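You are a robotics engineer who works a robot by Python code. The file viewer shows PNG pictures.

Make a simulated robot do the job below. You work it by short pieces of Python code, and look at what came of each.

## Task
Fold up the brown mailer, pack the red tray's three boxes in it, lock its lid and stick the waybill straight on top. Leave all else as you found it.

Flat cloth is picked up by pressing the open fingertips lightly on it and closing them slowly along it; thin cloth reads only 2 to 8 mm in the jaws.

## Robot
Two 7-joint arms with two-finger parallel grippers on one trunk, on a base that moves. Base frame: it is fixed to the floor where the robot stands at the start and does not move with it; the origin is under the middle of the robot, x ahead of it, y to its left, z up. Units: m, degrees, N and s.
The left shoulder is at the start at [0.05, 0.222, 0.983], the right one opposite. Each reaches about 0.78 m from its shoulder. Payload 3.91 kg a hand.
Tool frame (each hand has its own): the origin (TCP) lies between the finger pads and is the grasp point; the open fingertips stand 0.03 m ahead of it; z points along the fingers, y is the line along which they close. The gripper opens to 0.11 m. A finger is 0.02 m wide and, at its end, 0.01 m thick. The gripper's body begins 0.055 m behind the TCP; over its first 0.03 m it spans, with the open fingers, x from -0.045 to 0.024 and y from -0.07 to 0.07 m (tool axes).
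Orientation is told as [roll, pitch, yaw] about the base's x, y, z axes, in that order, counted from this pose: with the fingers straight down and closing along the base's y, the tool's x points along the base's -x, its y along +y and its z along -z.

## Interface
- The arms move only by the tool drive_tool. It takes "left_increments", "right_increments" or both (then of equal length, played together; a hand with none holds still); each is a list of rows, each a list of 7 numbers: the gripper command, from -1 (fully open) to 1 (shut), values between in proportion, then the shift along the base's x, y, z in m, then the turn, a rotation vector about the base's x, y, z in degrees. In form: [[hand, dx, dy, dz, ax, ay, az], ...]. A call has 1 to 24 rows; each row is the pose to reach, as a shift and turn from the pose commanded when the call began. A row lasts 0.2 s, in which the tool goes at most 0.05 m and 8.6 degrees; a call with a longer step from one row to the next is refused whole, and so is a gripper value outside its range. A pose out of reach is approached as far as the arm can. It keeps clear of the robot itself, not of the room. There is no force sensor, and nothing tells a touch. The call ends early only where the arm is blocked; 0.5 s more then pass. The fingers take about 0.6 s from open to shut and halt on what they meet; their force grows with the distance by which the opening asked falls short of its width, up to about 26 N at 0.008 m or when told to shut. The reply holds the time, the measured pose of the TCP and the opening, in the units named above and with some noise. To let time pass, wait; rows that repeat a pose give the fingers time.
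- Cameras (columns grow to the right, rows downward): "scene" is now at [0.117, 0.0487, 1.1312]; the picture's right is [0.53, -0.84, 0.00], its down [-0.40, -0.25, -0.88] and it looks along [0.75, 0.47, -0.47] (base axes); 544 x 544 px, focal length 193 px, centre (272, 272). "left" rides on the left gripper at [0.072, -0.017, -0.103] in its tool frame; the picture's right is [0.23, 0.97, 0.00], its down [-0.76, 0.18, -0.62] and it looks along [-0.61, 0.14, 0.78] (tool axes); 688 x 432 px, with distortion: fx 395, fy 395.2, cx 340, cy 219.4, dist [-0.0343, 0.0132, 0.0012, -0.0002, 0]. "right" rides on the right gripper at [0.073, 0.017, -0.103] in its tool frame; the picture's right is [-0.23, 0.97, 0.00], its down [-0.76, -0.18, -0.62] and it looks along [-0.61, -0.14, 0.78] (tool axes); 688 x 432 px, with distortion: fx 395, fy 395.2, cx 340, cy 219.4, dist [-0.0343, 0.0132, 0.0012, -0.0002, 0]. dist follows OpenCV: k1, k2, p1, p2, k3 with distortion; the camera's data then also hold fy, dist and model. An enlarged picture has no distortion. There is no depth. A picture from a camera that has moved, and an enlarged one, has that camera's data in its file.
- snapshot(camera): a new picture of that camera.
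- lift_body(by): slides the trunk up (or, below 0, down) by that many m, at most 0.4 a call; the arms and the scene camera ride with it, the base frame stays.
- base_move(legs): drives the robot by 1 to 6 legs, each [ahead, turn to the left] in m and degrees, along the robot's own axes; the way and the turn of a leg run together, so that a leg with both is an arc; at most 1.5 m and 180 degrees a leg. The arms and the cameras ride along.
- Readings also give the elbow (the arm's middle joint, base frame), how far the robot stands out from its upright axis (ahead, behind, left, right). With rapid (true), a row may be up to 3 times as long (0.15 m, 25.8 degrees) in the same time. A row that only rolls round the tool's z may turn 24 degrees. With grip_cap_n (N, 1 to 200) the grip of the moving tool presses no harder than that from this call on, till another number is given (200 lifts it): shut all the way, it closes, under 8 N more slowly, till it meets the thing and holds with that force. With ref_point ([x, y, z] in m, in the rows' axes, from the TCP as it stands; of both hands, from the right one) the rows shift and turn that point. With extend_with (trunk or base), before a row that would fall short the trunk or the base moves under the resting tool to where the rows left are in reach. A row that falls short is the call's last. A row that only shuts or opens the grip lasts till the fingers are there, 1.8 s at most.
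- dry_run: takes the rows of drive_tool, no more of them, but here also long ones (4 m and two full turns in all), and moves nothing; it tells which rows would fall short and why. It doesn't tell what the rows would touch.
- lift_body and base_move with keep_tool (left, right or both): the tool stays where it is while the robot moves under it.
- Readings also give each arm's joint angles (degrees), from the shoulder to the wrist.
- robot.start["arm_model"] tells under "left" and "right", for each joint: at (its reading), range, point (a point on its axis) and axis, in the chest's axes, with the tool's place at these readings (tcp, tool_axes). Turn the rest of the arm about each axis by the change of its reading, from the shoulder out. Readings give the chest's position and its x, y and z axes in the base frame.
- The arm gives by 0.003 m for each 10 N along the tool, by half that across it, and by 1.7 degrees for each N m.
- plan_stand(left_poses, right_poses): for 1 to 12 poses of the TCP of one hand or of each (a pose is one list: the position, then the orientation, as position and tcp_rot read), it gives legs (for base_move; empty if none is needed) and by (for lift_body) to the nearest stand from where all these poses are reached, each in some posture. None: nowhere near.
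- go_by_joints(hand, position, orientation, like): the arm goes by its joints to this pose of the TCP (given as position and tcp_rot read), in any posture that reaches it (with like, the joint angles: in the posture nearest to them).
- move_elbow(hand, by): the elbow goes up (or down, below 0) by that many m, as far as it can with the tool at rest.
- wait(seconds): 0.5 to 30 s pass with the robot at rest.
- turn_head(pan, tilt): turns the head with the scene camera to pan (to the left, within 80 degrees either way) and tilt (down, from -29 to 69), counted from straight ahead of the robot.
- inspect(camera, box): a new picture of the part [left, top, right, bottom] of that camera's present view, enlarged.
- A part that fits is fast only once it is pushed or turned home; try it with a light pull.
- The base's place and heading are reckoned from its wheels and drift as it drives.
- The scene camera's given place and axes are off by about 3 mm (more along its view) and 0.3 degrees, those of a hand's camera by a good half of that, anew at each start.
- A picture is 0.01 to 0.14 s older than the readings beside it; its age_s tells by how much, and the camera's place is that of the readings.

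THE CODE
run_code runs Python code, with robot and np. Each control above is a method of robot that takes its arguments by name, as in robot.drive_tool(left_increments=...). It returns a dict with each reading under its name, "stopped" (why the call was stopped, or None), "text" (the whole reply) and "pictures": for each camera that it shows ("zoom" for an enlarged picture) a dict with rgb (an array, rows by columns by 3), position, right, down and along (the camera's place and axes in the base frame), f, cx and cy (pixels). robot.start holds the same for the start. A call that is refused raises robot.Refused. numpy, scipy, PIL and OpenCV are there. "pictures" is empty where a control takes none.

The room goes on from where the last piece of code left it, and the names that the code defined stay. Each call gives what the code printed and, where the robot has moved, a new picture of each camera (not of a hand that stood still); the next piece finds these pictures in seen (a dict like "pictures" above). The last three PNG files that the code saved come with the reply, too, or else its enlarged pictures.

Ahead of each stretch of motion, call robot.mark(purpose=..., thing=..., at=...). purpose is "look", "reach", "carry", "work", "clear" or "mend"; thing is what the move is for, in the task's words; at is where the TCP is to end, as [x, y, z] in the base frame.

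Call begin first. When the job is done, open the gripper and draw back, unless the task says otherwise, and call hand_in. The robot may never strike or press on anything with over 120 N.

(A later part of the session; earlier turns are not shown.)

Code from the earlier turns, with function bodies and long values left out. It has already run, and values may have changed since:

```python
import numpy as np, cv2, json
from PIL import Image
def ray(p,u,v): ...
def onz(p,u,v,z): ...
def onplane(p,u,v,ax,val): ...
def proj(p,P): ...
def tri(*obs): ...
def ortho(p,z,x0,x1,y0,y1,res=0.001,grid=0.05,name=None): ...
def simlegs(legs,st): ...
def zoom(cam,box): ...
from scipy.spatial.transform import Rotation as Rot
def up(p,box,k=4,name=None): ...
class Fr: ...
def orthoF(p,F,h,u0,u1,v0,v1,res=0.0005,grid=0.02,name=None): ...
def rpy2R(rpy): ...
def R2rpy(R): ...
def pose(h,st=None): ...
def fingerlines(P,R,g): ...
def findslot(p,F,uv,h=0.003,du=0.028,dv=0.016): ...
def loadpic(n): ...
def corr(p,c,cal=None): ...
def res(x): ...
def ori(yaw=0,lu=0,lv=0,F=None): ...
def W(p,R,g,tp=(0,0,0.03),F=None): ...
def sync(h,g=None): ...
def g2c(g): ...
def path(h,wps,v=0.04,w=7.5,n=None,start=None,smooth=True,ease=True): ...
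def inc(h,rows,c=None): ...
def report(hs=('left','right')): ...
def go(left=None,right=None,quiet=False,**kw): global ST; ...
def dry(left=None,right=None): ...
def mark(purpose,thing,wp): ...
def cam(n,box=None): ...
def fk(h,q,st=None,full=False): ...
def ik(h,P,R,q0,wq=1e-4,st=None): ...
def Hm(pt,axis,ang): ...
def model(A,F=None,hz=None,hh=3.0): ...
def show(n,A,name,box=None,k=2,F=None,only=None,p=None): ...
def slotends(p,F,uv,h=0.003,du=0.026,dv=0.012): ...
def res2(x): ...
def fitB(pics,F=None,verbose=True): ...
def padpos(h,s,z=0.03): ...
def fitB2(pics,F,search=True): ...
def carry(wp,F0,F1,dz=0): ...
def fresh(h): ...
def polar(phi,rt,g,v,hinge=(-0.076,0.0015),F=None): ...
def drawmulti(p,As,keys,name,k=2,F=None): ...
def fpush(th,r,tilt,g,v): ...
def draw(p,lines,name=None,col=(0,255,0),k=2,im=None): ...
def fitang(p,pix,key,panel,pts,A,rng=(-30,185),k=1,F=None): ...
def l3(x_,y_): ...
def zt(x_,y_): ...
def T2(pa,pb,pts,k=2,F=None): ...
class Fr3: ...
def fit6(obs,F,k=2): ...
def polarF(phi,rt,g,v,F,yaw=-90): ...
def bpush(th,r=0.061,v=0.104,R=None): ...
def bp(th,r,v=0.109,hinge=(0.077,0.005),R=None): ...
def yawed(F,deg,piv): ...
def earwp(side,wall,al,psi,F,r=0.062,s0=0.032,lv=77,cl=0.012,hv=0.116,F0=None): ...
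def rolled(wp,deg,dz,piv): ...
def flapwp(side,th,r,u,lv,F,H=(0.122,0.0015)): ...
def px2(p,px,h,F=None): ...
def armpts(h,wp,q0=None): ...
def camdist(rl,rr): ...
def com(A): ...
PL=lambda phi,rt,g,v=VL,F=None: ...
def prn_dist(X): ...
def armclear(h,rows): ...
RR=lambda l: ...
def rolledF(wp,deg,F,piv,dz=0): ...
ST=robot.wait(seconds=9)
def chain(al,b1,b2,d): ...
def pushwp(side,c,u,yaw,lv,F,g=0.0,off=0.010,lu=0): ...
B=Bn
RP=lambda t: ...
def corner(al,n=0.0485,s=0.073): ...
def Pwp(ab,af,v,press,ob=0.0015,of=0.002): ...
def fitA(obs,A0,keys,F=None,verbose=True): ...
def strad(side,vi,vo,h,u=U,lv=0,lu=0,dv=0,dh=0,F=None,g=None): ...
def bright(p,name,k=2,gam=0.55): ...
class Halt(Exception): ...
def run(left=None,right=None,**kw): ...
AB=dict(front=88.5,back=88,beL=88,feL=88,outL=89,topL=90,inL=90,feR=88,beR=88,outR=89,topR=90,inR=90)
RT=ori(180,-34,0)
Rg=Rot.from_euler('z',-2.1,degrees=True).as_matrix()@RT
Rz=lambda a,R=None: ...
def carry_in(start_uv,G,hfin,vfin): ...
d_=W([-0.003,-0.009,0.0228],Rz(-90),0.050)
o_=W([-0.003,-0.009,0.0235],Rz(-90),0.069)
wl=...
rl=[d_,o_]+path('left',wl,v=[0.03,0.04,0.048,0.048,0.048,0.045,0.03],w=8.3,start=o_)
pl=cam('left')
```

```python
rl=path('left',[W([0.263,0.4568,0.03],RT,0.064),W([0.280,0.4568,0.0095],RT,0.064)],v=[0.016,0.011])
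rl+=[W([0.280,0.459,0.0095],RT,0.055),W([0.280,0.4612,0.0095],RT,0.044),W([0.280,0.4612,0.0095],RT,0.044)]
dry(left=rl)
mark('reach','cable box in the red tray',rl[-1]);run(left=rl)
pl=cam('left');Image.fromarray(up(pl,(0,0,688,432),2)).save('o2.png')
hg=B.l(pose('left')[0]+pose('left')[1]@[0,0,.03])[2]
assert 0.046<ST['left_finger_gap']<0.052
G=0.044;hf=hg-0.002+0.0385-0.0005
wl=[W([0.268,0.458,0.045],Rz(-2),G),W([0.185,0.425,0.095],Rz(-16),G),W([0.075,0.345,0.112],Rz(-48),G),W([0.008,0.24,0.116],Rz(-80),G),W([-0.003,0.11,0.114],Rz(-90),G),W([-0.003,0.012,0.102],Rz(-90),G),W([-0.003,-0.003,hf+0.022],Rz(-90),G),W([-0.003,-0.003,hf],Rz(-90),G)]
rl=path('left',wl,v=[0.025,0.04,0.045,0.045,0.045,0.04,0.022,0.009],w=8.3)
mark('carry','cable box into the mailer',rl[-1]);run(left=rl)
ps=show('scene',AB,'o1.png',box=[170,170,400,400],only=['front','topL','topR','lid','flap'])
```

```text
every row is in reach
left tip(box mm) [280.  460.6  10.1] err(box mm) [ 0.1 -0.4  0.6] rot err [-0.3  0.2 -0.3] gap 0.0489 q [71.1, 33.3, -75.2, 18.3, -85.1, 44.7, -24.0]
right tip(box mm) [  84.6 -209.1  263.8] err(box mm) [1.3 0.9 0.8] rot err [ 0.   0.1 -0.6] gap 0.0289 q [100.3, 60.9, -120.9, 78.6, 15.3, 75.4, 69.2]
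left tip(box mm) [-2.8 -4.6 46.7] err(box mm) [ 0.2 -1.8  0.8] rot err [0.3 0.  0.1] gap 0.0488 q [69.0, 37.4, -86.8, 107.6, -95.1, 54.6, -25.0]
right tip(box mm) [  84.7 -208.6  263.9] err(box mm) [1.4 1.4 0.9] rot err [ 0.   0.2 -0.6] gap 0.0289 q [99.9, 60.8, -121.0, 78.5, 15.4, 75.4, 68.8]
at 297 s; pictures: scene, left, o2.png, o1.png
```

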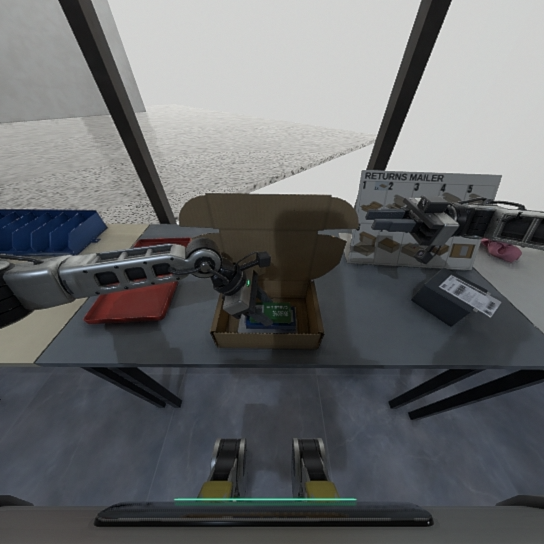

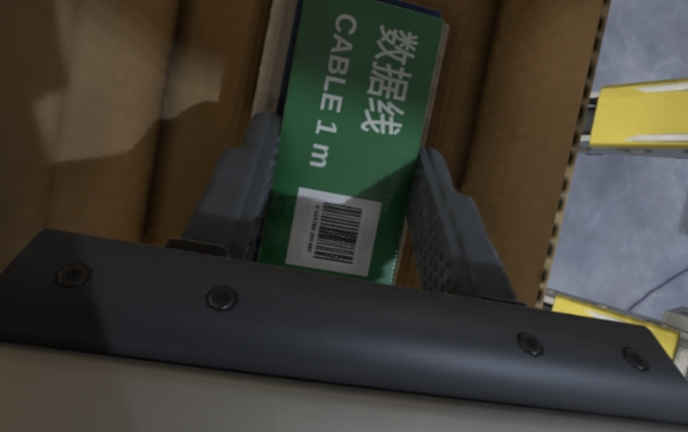

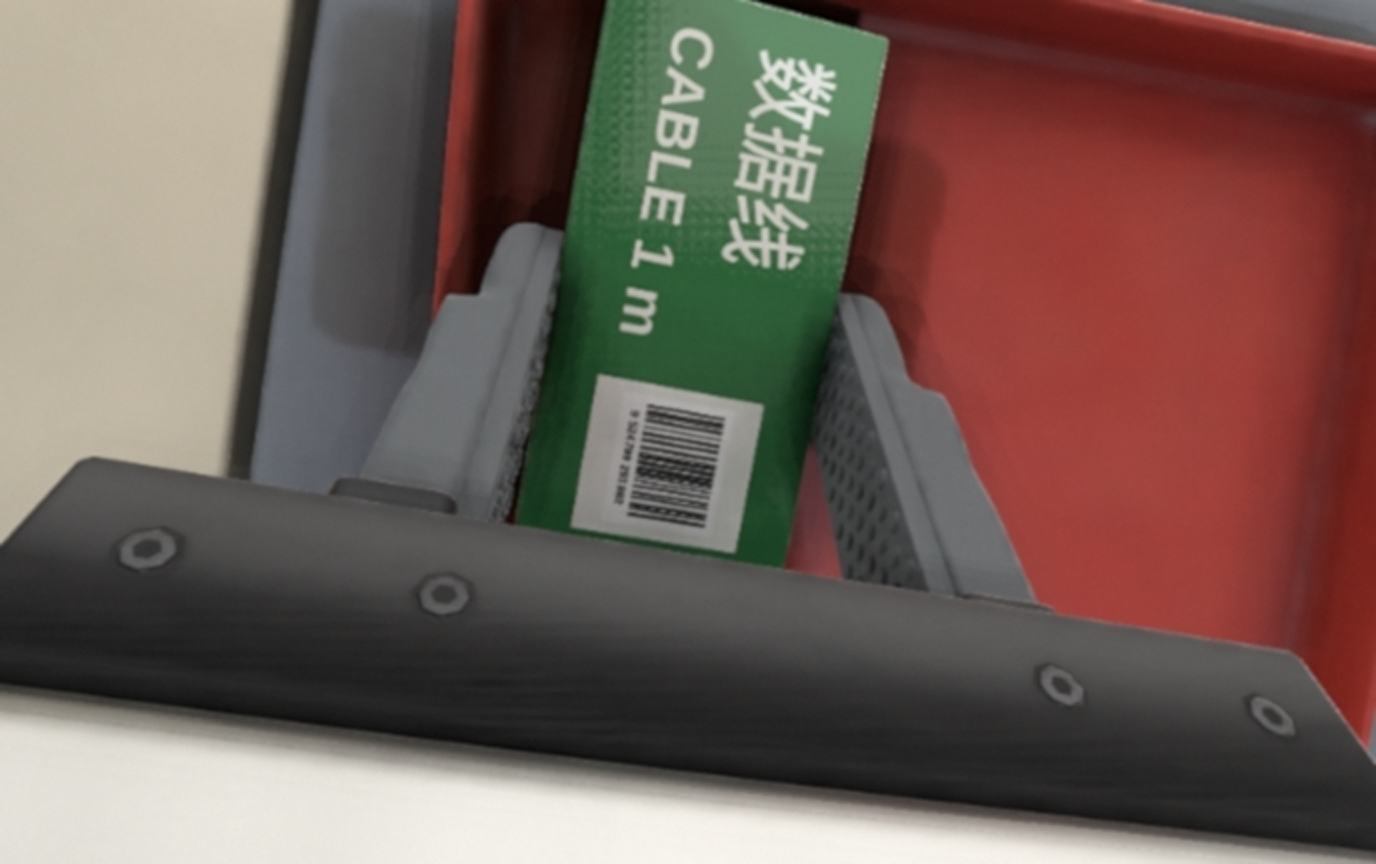

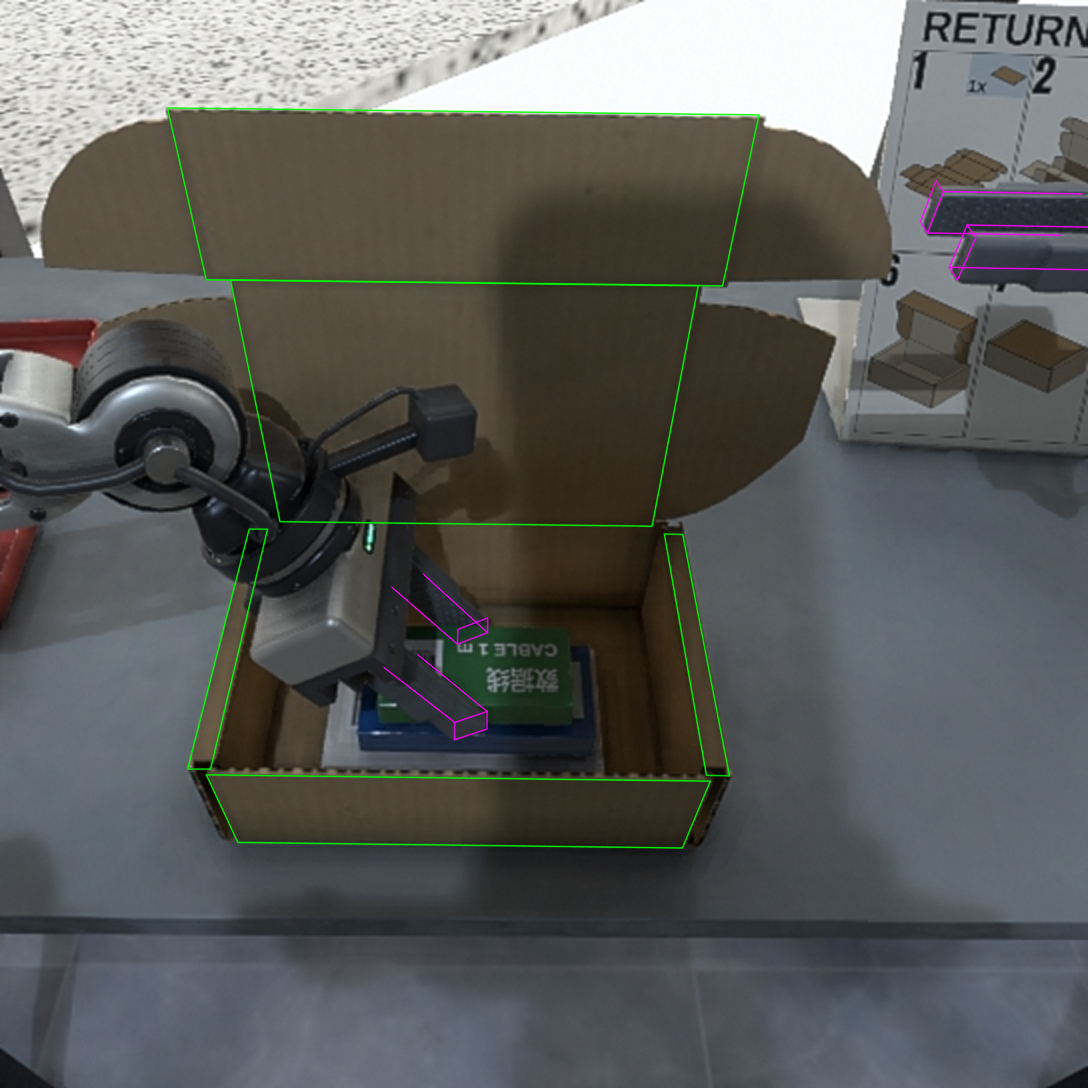

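```python
d_=W([-0.003,-0.003,0.0448],Rz(-90),0.044);o_=W([-0.003,-0.003,0.0455],Rz(-90),0.063)
RL97=ori(90,0,97)
wl=[W([-0.003,0.012,0.085],ori(90,0,36),0.063),W([0.0,0.10,0.125],ori(90,0,55),0.05),W([0.025,0.19,0.15],ori(90,0,80),0.02),W([0.075,0.205,0.16],ori(90,0,93),0),W([0.10,0.195,0.163],RL97,0),W([0.10,0.17,0.165],RL97,0)]
rl=[d_,o_]+path('left',wl,v=[0.03,0.045,0.045,0.035,0.025,0.018],w=8.3,start=o_)
dry(left=rl)
mark('reach','left dust flap of the lid',rl[-1]);run(left=rl)
ps=cam('scene',[160,150,390,380]);pr=cam('right');pl=cam('left')
show('scene',AB,'o1.png',p=ps,only=['front','topL','topR','lid','flap','dustL','dustR','lockL','lockR']);show('right',AB,'o2.png',p=pr,only=['lid','flap','dustR','lockR']);show('left',AB,'o3.png',p=pl,only=['lid','flap','dustL','lockL','back','topL']);
```

```text
every row is in reach
left tip(box mm) [ 98.5 169.2 164.7] err(box mm) [-1.4 -0.7 -0. ] rot err [ 0.4 -0.3 -0.2] gap 0.0 q [49.1, 46.0, -57.3, 61.7, -16.0, 82.3, -103.3]
right tip(box mm) [  84.6 -208.8  263.9] err(box mm) [1.3 1.3 0.9] rot err [ 0.   0.1 -0.5] gap 0.0289 q [100.3, 60.9, -120.9, 78.6, 15.3, 75.4, 69.2]
at 300 s; pictures: scene, left, o1.png, o2.png, o3.png
```

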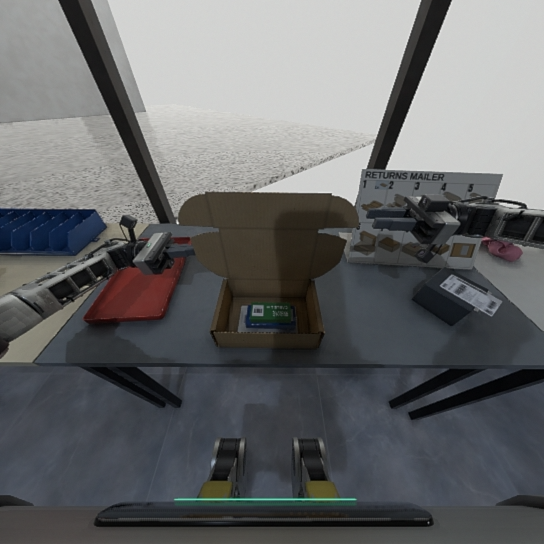

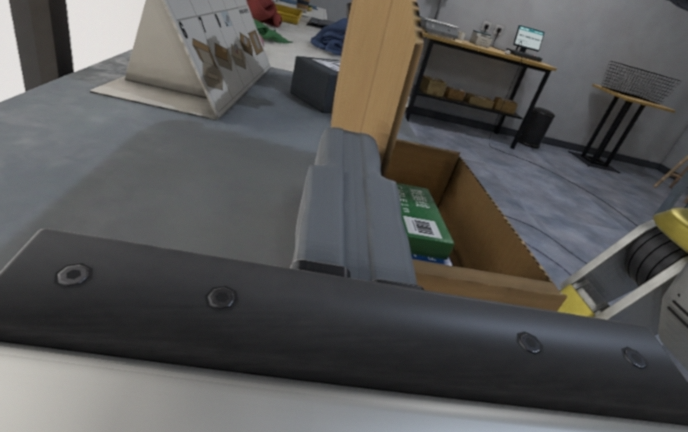

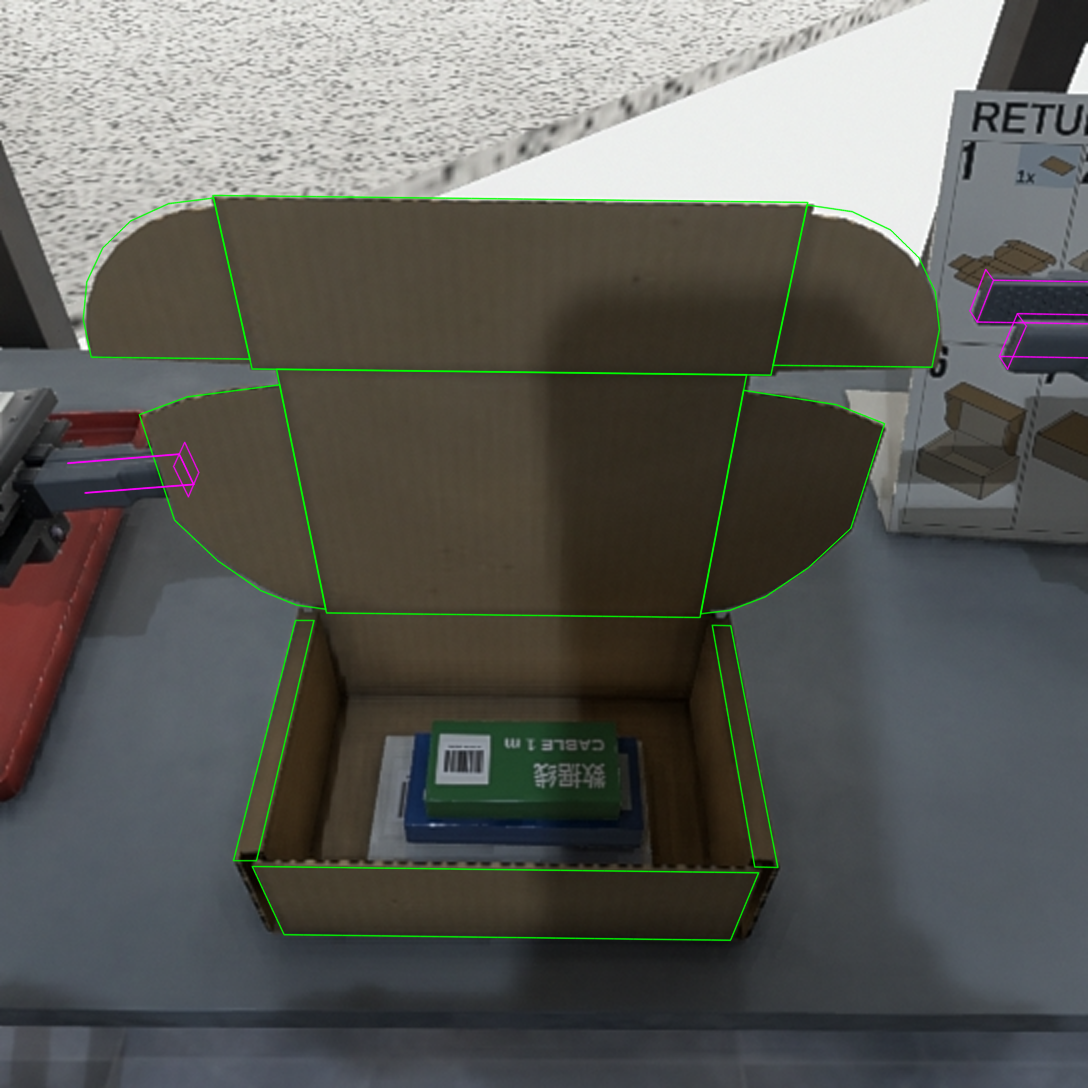

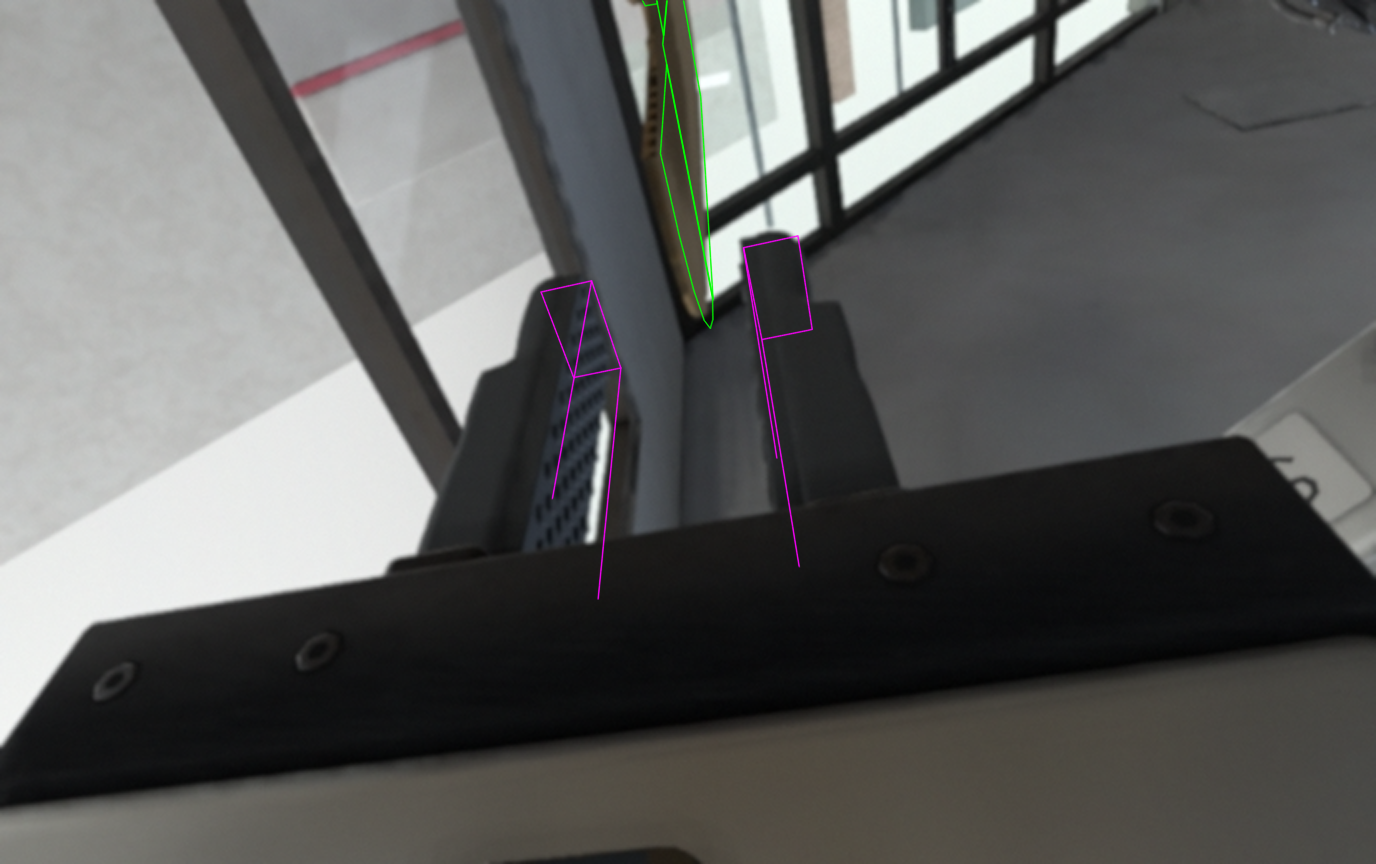

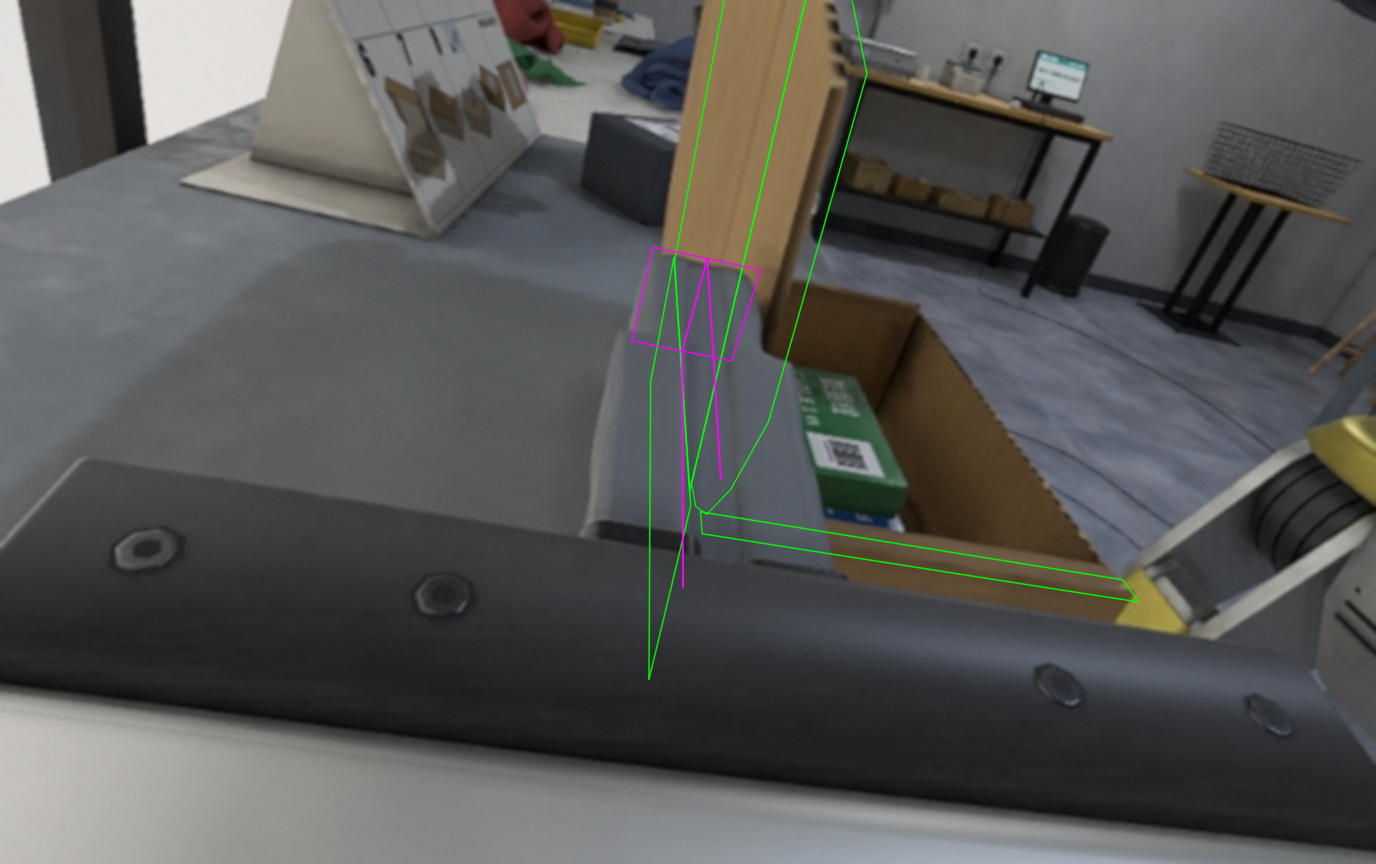

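```python
CU,CH=0.0847,0.2356
def flapgrip(beta,g,v=-0.112,x=0.040,cu=CU,ch=CH):
    t=np.radians(beta-2)
    return W([cu-x*np.sin(t)-0.001,v-0.001,ch+x*np.cos(t)-0.0003],ori(-270+beta-2,0,-90),g)
r1=path('right',[flapgrip(0,0.026,v=-0.185),flapgrip(0,0.018)],v=0.025)+[flapgrip(0,0.0)]
r2=[flapgrip(b,0) for b in np.linspace(0,134,18)[1:]]
dry(right=r1+r2)
mark('reach','front flap of the lid',r1[-1]);run(right=r1,quiet=True)
mark('work','front flap of the lid',r2[-1]);run(right=r2)
A=dict(AB,flap=133)
ps=show('scene',A,'o1.png',box=[160,150,390,380],only=['front','topL','topR','lid','flap','dustL','dustR','lockL','lockR']);pr=show('right',A,'o2.png',only=['lid','flap','dustR','lockR'])
```

```text
every row is in reach
left tip(box mm) [ 98.3 169.3 164.8] err(box mm) [-1.6 -0.6 -0. ] rot err [ 0.3 -0.3 -0.2] gap 0.0 q [49.1, 46.1, -57.2, 62.0, -16.0, 82.1, -103.1]
right tip(box mm) [  55.5 -111.   209.5] err(box mm) [1.7 2.  1. ] rot err [-0.1  0.5  0.3] gap 0.0026 q [74.0, 58.9, -92.9, 91.9, 1.8, 57.0, -61.0]
at 306 s; pictures: scene, right, o1.png, o2.png
```

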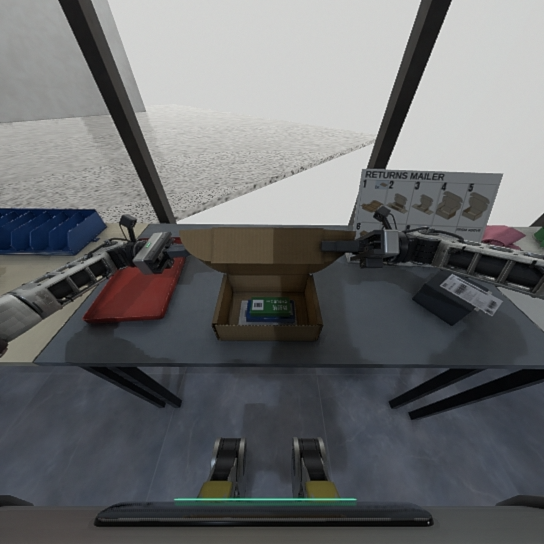

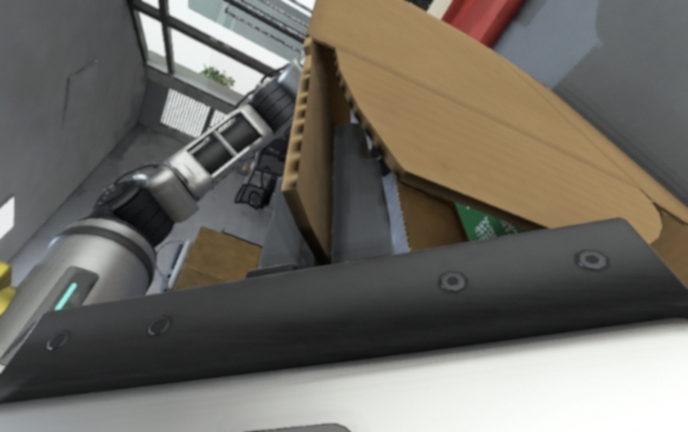

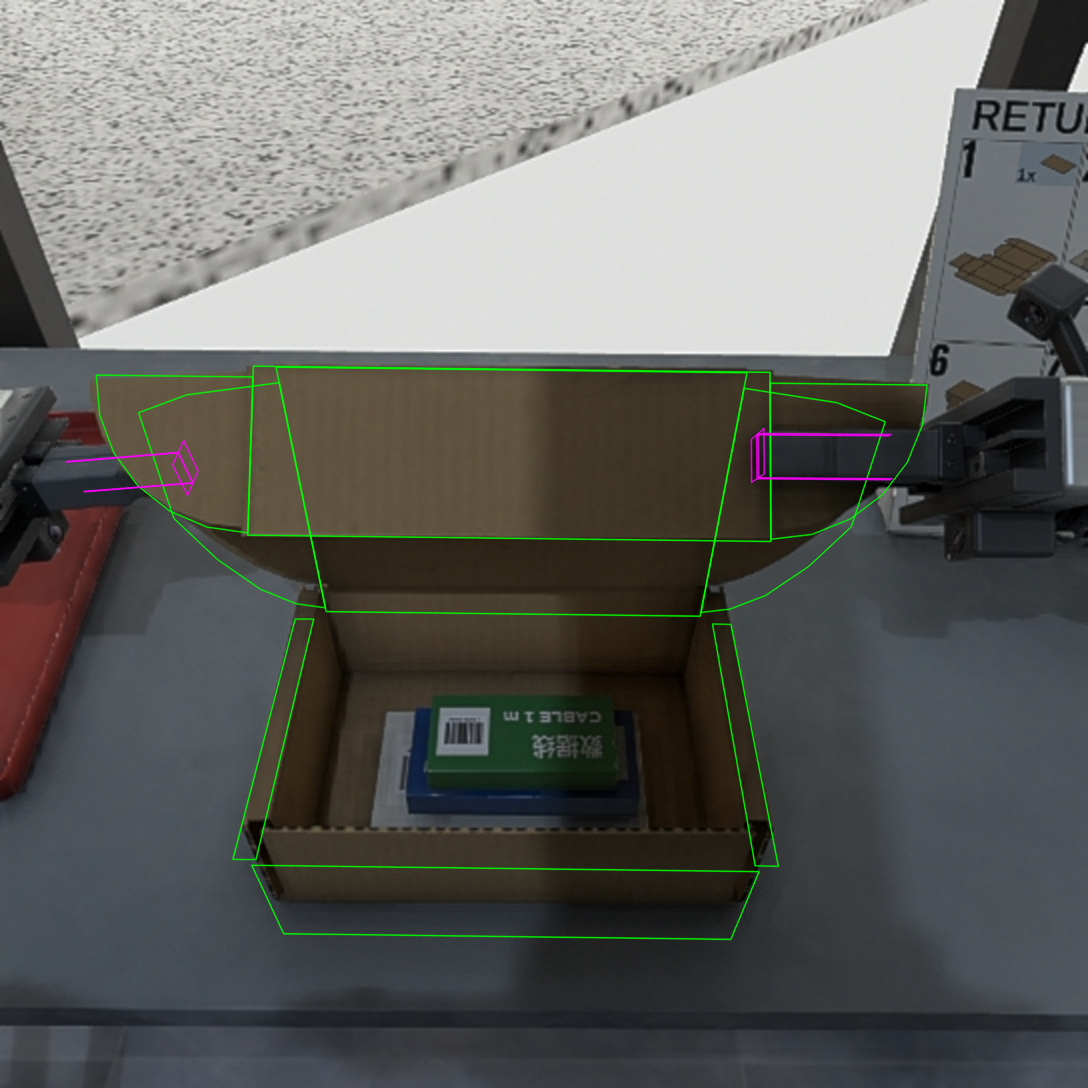

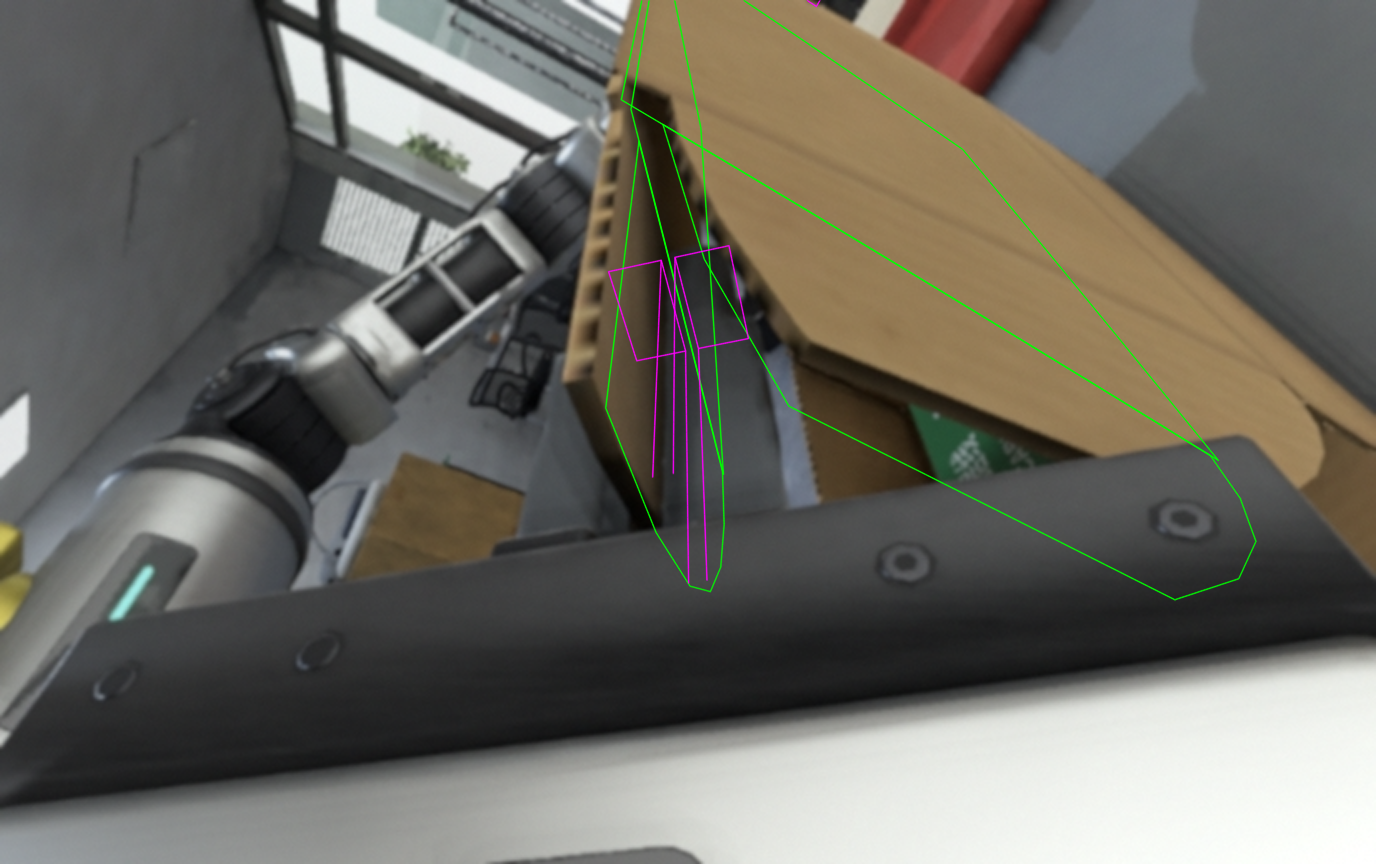

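```python
import inspect as _i
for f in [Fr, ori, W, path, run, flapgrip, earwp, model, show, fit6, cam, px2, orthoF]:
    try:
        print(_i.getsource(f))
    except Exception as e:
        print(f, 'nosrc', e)
print(ST.keys() if hasattr(ST,'keys') else ST)
report()
```

```text
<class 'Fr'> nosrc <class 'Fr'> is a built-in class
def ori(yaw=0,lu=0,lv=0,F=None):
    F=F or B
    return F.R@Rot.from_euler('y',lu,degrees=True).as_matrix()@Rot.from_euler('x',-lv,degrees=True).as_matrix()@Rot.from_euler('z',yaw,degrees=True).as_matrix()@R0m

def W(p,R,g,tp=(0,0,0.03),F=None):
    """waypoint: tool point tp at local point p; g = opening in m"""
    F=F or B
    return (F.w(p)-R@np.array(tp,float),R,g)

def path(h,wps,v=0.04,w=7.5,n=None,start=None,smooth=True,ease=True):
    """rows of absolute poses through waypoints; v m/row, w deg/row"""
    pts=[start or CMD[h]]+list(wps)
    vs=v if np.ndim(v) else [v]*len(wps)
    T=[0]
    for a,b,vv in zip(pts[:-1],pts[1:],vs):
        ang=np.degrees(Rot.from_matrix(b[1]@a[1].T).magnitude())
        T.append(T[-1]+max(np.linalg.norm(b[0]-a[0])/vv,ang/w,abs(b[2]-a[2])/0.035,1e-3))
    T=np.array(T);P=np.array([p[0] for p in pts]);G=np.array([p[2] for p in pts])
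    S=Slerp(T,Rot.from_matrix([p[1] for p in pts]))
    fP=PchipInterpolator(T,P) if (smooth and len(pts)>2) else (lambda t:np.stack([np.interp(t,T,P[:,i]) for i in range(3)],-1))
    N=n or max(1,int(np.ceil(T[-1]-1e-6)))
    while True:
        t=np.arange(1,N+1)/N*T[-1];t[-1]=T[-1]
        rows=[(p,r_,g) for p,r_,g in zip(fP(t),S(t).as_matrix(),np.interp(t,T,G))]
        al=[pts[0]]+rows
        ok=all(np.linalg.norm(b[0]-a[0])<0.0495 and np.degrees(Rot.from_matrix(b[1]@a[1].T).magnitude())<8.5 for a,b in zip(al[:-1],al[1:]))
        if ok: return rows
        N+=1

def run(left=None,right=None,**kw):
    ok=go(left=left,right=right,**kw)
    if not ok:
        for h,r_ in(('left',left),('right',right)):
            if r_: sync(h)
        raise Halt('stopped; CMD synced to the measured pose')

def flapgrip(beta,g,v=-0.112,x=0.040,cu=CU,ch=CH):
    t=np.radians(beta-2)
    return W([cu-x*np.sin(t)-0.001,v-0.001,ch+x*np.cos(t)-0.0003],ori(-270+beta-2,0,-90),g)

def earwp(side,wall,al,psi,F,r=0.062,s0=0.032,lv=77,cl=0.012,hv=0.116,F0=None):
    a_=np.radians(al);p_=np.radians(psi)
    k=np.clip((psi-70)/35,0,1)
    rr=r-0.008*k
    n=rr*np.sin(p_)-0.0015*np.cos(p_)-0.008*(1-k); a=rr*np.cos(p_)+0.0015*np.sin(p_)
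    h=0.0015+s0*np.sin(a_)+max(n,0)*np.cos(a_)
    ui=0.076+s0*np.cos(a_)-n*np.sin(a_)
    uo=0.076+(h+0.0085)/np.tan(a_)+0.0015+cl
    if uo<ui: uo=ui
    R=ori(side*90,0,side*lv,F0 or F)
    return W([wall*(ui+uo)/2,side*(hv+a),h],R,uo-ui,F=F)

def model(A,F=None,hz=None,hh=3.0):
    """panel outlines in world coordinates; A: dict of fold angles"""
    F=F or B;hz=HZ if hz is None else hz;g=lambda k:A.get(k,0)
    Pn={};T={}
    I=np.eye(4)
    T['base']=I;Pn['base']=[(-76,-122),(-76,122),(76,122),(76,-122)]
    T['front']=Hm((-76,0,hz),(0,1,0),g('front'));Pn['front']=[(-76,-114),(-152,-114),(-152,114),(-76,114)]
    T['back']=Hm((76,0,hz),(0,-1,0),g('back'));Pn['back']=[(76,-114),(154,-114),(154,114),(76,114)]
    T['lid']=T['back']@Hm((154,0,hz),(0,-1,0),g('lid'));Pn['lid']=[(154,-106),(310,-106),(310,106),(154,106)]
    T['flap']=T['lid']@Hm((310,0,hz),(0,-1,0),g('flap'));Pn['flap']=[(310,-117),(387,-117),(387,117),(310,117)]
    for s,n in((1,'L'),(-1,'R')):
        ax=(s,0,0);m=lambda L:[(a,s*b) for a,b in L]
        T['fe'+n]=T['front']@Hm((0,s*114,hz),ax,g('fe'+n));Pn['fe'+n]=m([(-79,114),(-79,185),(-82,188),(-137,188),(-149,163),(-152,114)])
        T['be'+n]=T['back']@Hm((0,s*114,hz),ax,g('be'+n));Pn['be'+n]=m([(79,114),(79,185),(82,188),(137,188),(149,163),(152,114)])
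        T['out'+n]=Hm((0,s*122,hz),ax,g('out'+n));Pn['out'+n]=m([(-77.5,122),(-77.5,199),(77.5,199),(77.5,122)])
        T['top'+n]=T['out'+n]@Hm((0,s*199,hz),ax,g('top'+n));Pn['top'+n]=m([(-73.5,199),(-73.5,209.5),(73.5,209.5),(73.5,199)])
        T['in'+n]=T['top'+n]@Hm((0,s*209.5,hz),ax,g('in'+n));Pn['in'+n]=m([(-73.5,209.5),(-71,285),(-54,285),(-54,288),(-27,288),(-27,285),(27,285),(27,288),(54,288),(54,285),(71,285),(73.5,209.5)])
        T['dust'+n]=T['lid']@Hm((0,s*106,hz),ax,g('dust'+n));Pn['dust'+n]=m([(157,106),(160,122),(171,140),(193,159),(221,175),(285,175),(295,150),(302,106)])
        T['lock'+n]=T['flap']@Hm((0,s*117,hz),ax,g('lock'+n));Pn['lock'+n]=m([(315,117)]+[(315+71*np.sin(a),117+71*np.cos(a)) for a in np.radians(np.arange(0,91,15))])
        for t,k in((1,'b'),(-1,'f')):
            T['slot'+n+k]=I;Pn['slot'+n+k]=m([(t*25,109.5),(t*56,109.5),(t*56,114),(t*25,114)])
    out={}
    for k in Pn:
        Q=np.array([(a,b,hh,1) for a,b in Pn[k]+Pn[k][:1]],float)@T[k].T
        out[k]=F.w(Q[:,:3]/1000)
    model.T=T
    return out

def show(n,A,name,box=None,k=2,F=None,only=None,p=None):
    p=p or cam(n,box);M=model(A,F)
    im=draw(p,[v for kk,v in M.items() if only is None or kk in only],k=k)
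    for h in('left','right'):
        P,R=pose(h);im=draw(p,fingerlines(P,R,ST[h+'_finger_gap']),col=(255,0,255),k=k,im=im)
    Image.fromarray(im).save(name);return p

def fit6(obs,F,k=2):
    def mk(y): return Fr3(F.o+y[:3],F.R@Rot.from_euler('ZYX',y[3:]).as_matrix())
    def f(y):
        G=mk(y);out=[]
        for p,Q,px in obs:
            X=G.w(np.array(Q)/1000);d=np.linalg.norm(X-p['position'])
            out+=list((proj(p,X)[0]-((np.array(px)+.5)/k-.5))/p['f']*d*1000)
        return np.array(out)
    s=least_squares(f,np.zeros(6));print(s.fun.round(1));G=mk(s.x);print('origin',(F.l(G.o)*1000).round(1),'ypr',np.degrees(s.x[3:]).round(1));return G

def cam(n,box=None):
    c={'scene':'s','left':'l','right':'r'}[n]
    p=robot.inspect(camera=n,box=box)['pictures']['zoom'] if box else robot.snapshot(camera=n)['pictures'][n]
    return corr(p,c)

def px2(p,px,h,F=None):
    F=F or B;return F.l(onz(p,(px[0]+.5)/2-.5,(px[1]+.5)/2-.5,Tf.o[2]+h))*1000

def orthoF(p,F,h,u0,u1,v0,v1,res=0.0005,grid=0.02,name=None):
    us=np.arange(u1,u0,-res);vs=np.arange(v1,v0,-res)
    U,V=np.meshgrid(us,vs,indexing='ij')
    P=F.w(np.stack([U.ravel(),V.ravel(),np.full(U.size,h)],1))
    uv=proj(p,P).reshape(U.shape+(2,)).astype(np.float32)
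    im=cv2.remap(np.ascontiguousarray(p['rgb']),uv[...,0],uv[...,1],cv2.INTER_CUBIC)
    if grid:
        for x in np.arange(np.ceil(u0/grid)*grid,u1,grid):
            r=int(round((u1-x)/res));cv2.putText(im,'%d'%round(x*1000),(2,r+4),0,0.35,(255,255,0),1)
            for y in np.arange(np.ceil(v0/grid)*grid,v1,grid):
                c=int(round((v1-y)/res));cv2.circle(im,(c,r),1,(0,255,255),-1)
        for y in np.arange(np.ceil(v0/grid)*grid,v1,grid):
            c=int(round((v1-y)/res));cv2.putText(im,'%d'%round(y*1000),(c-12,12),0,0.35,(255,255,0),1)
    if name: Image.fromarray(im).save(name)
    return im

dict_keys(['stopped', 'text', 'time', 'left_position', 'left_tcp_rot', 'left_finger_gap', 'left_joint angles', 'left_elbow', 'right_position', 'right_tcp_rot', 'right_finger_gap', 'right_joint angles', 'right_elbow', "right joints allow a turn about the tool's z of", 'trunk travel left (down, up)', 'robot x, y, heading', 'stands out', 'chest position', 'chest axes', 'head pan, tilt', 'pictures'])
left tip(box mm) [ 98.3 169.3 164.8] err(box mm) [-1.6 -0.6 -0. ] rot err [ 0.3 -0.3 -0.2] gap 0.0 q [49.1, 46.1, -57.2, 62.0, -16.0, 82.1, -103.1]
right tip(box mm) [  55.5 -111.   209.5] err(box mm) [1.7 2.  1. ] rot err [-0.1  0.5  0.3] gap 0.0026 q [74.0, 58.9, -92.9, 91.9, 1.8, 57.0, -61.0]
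at 306 s; pictures: none, as the robot has not moved
```

```python
ps=cam('scene',[120,110,420,410]); print(ps['rgb'].shape)
Image.fromarray(up(ps['rgb']) if 0 else cv2.resize(ps['rgb'],None,fx=2,fy=2,interpolation=cv2.INTER_CUBIC)).save('o1.png')
pl=cam('left'); pr=cam('right')
Image.fromarray(cv2.resize(pl['rgb'],None,fx=2,fy=2,interpolation=cv2.INTER_CUBIC)).save('o2.png')
Image.fromarray(cv2.resize(pr['rgb'],None,fx=2,fy=2,interpolation=cv2.INTER_CUBIC)).save('o3.png')
print(B.o,B.R,AB)
```

```text
(544, 544, 3)
[0.5898 0.2458 0.8003] [[ 0.996   0.0888  0.    ]
 [-0.0888  0.996  -0.    ]
 [-0.      0.      1.    ]] {'front': 88.5, 'back': 88, 'beL': 88, 'feL': 88, 'outL': 89, 'topL': 90, 'inL': 90, 'feR': 88, 'beR': 88, 'outR': 89, 'topR': 90, 'inR': 90}
at 306 s; pictures: o1.png, o2.png, o3.png
```

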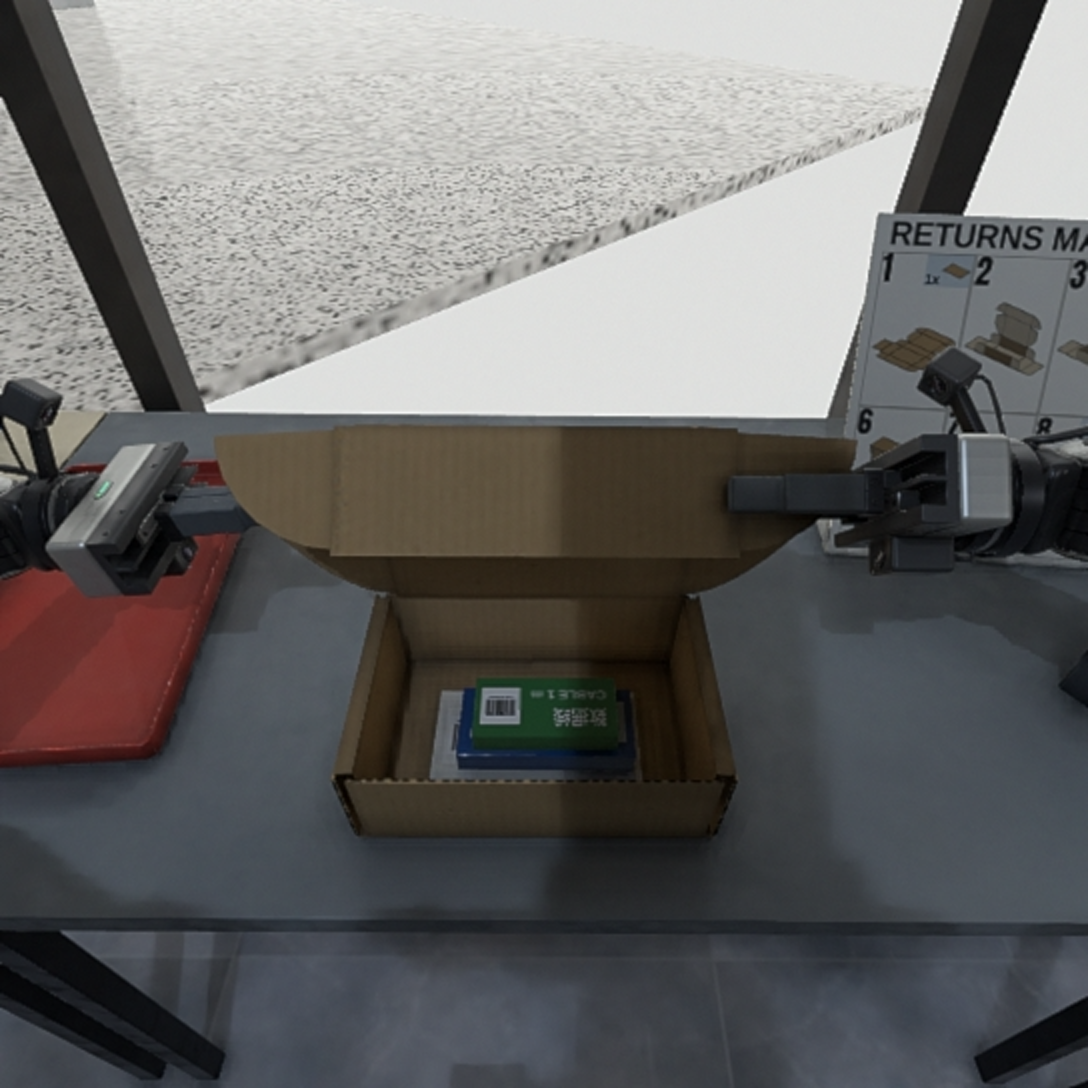

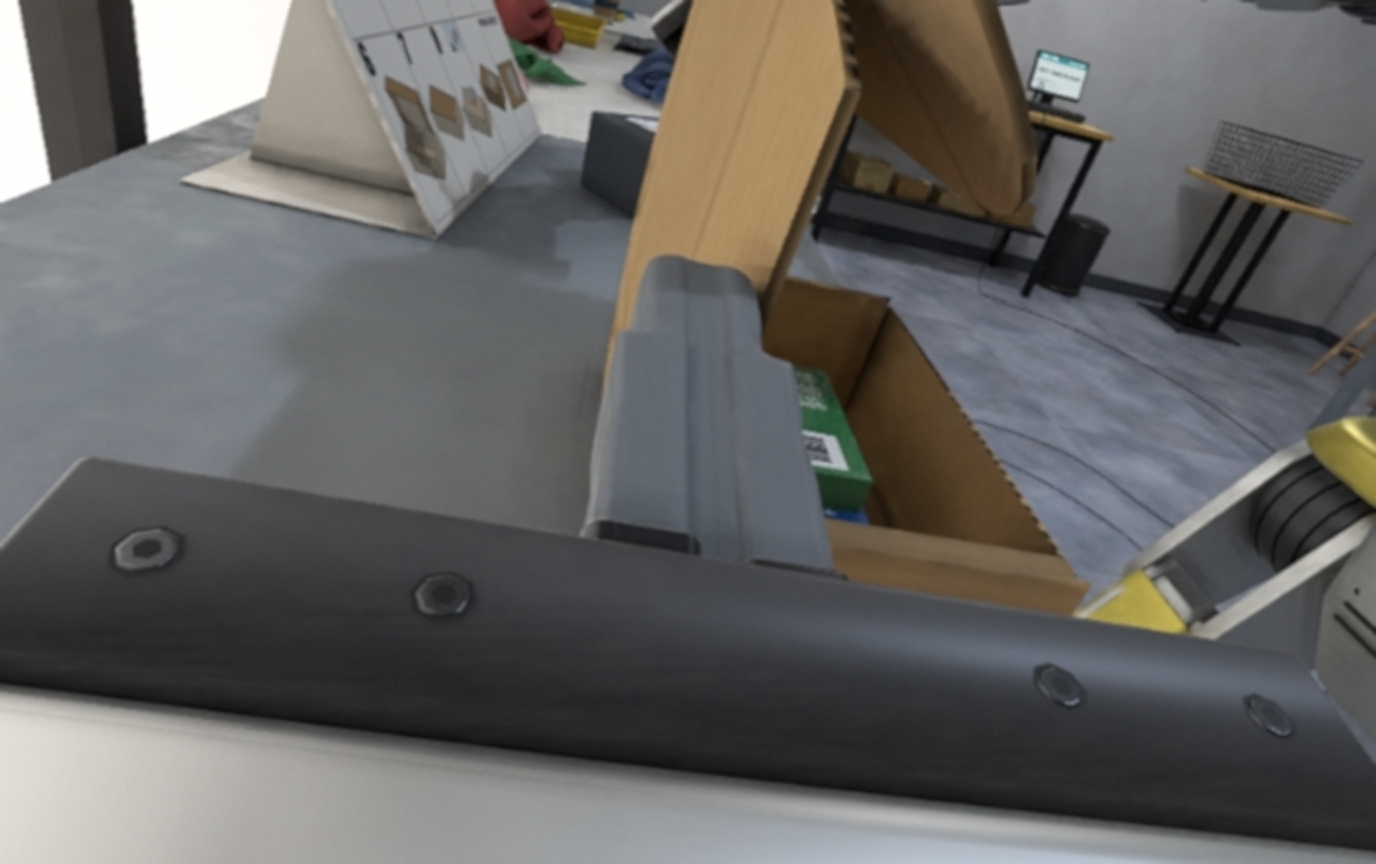

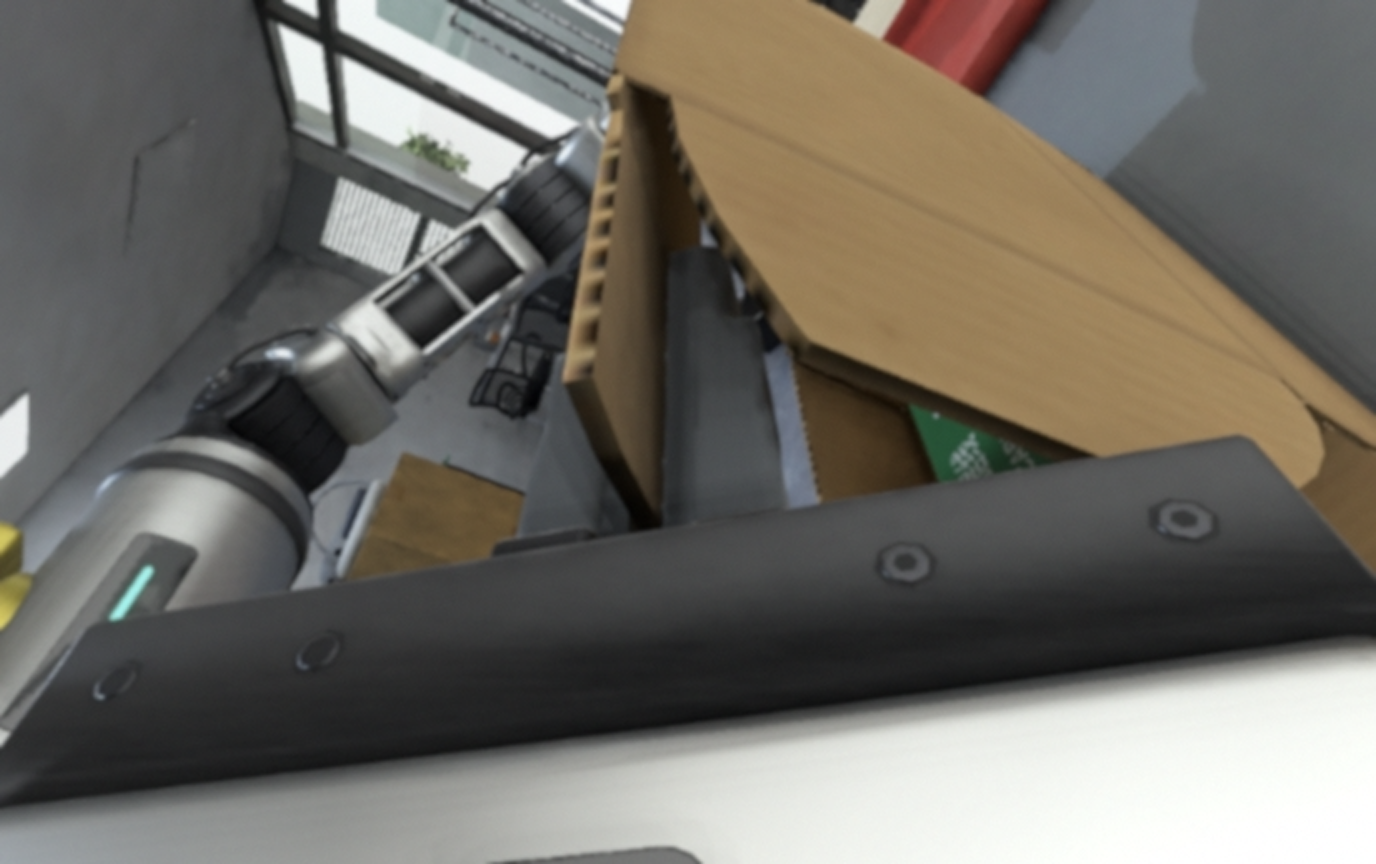

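```python
ps=cam('scene',[200,215,340,355])
Image.fromarray(cv2.resize(np.clip(ps['rgb']*1.6,0,255).astype(np.uint8),None,fx=2,fy=2,interpolation=cv2.INTER_CUBIC)).save('o1.png')
```

```text
at 306 s; pictures: o1.png
```

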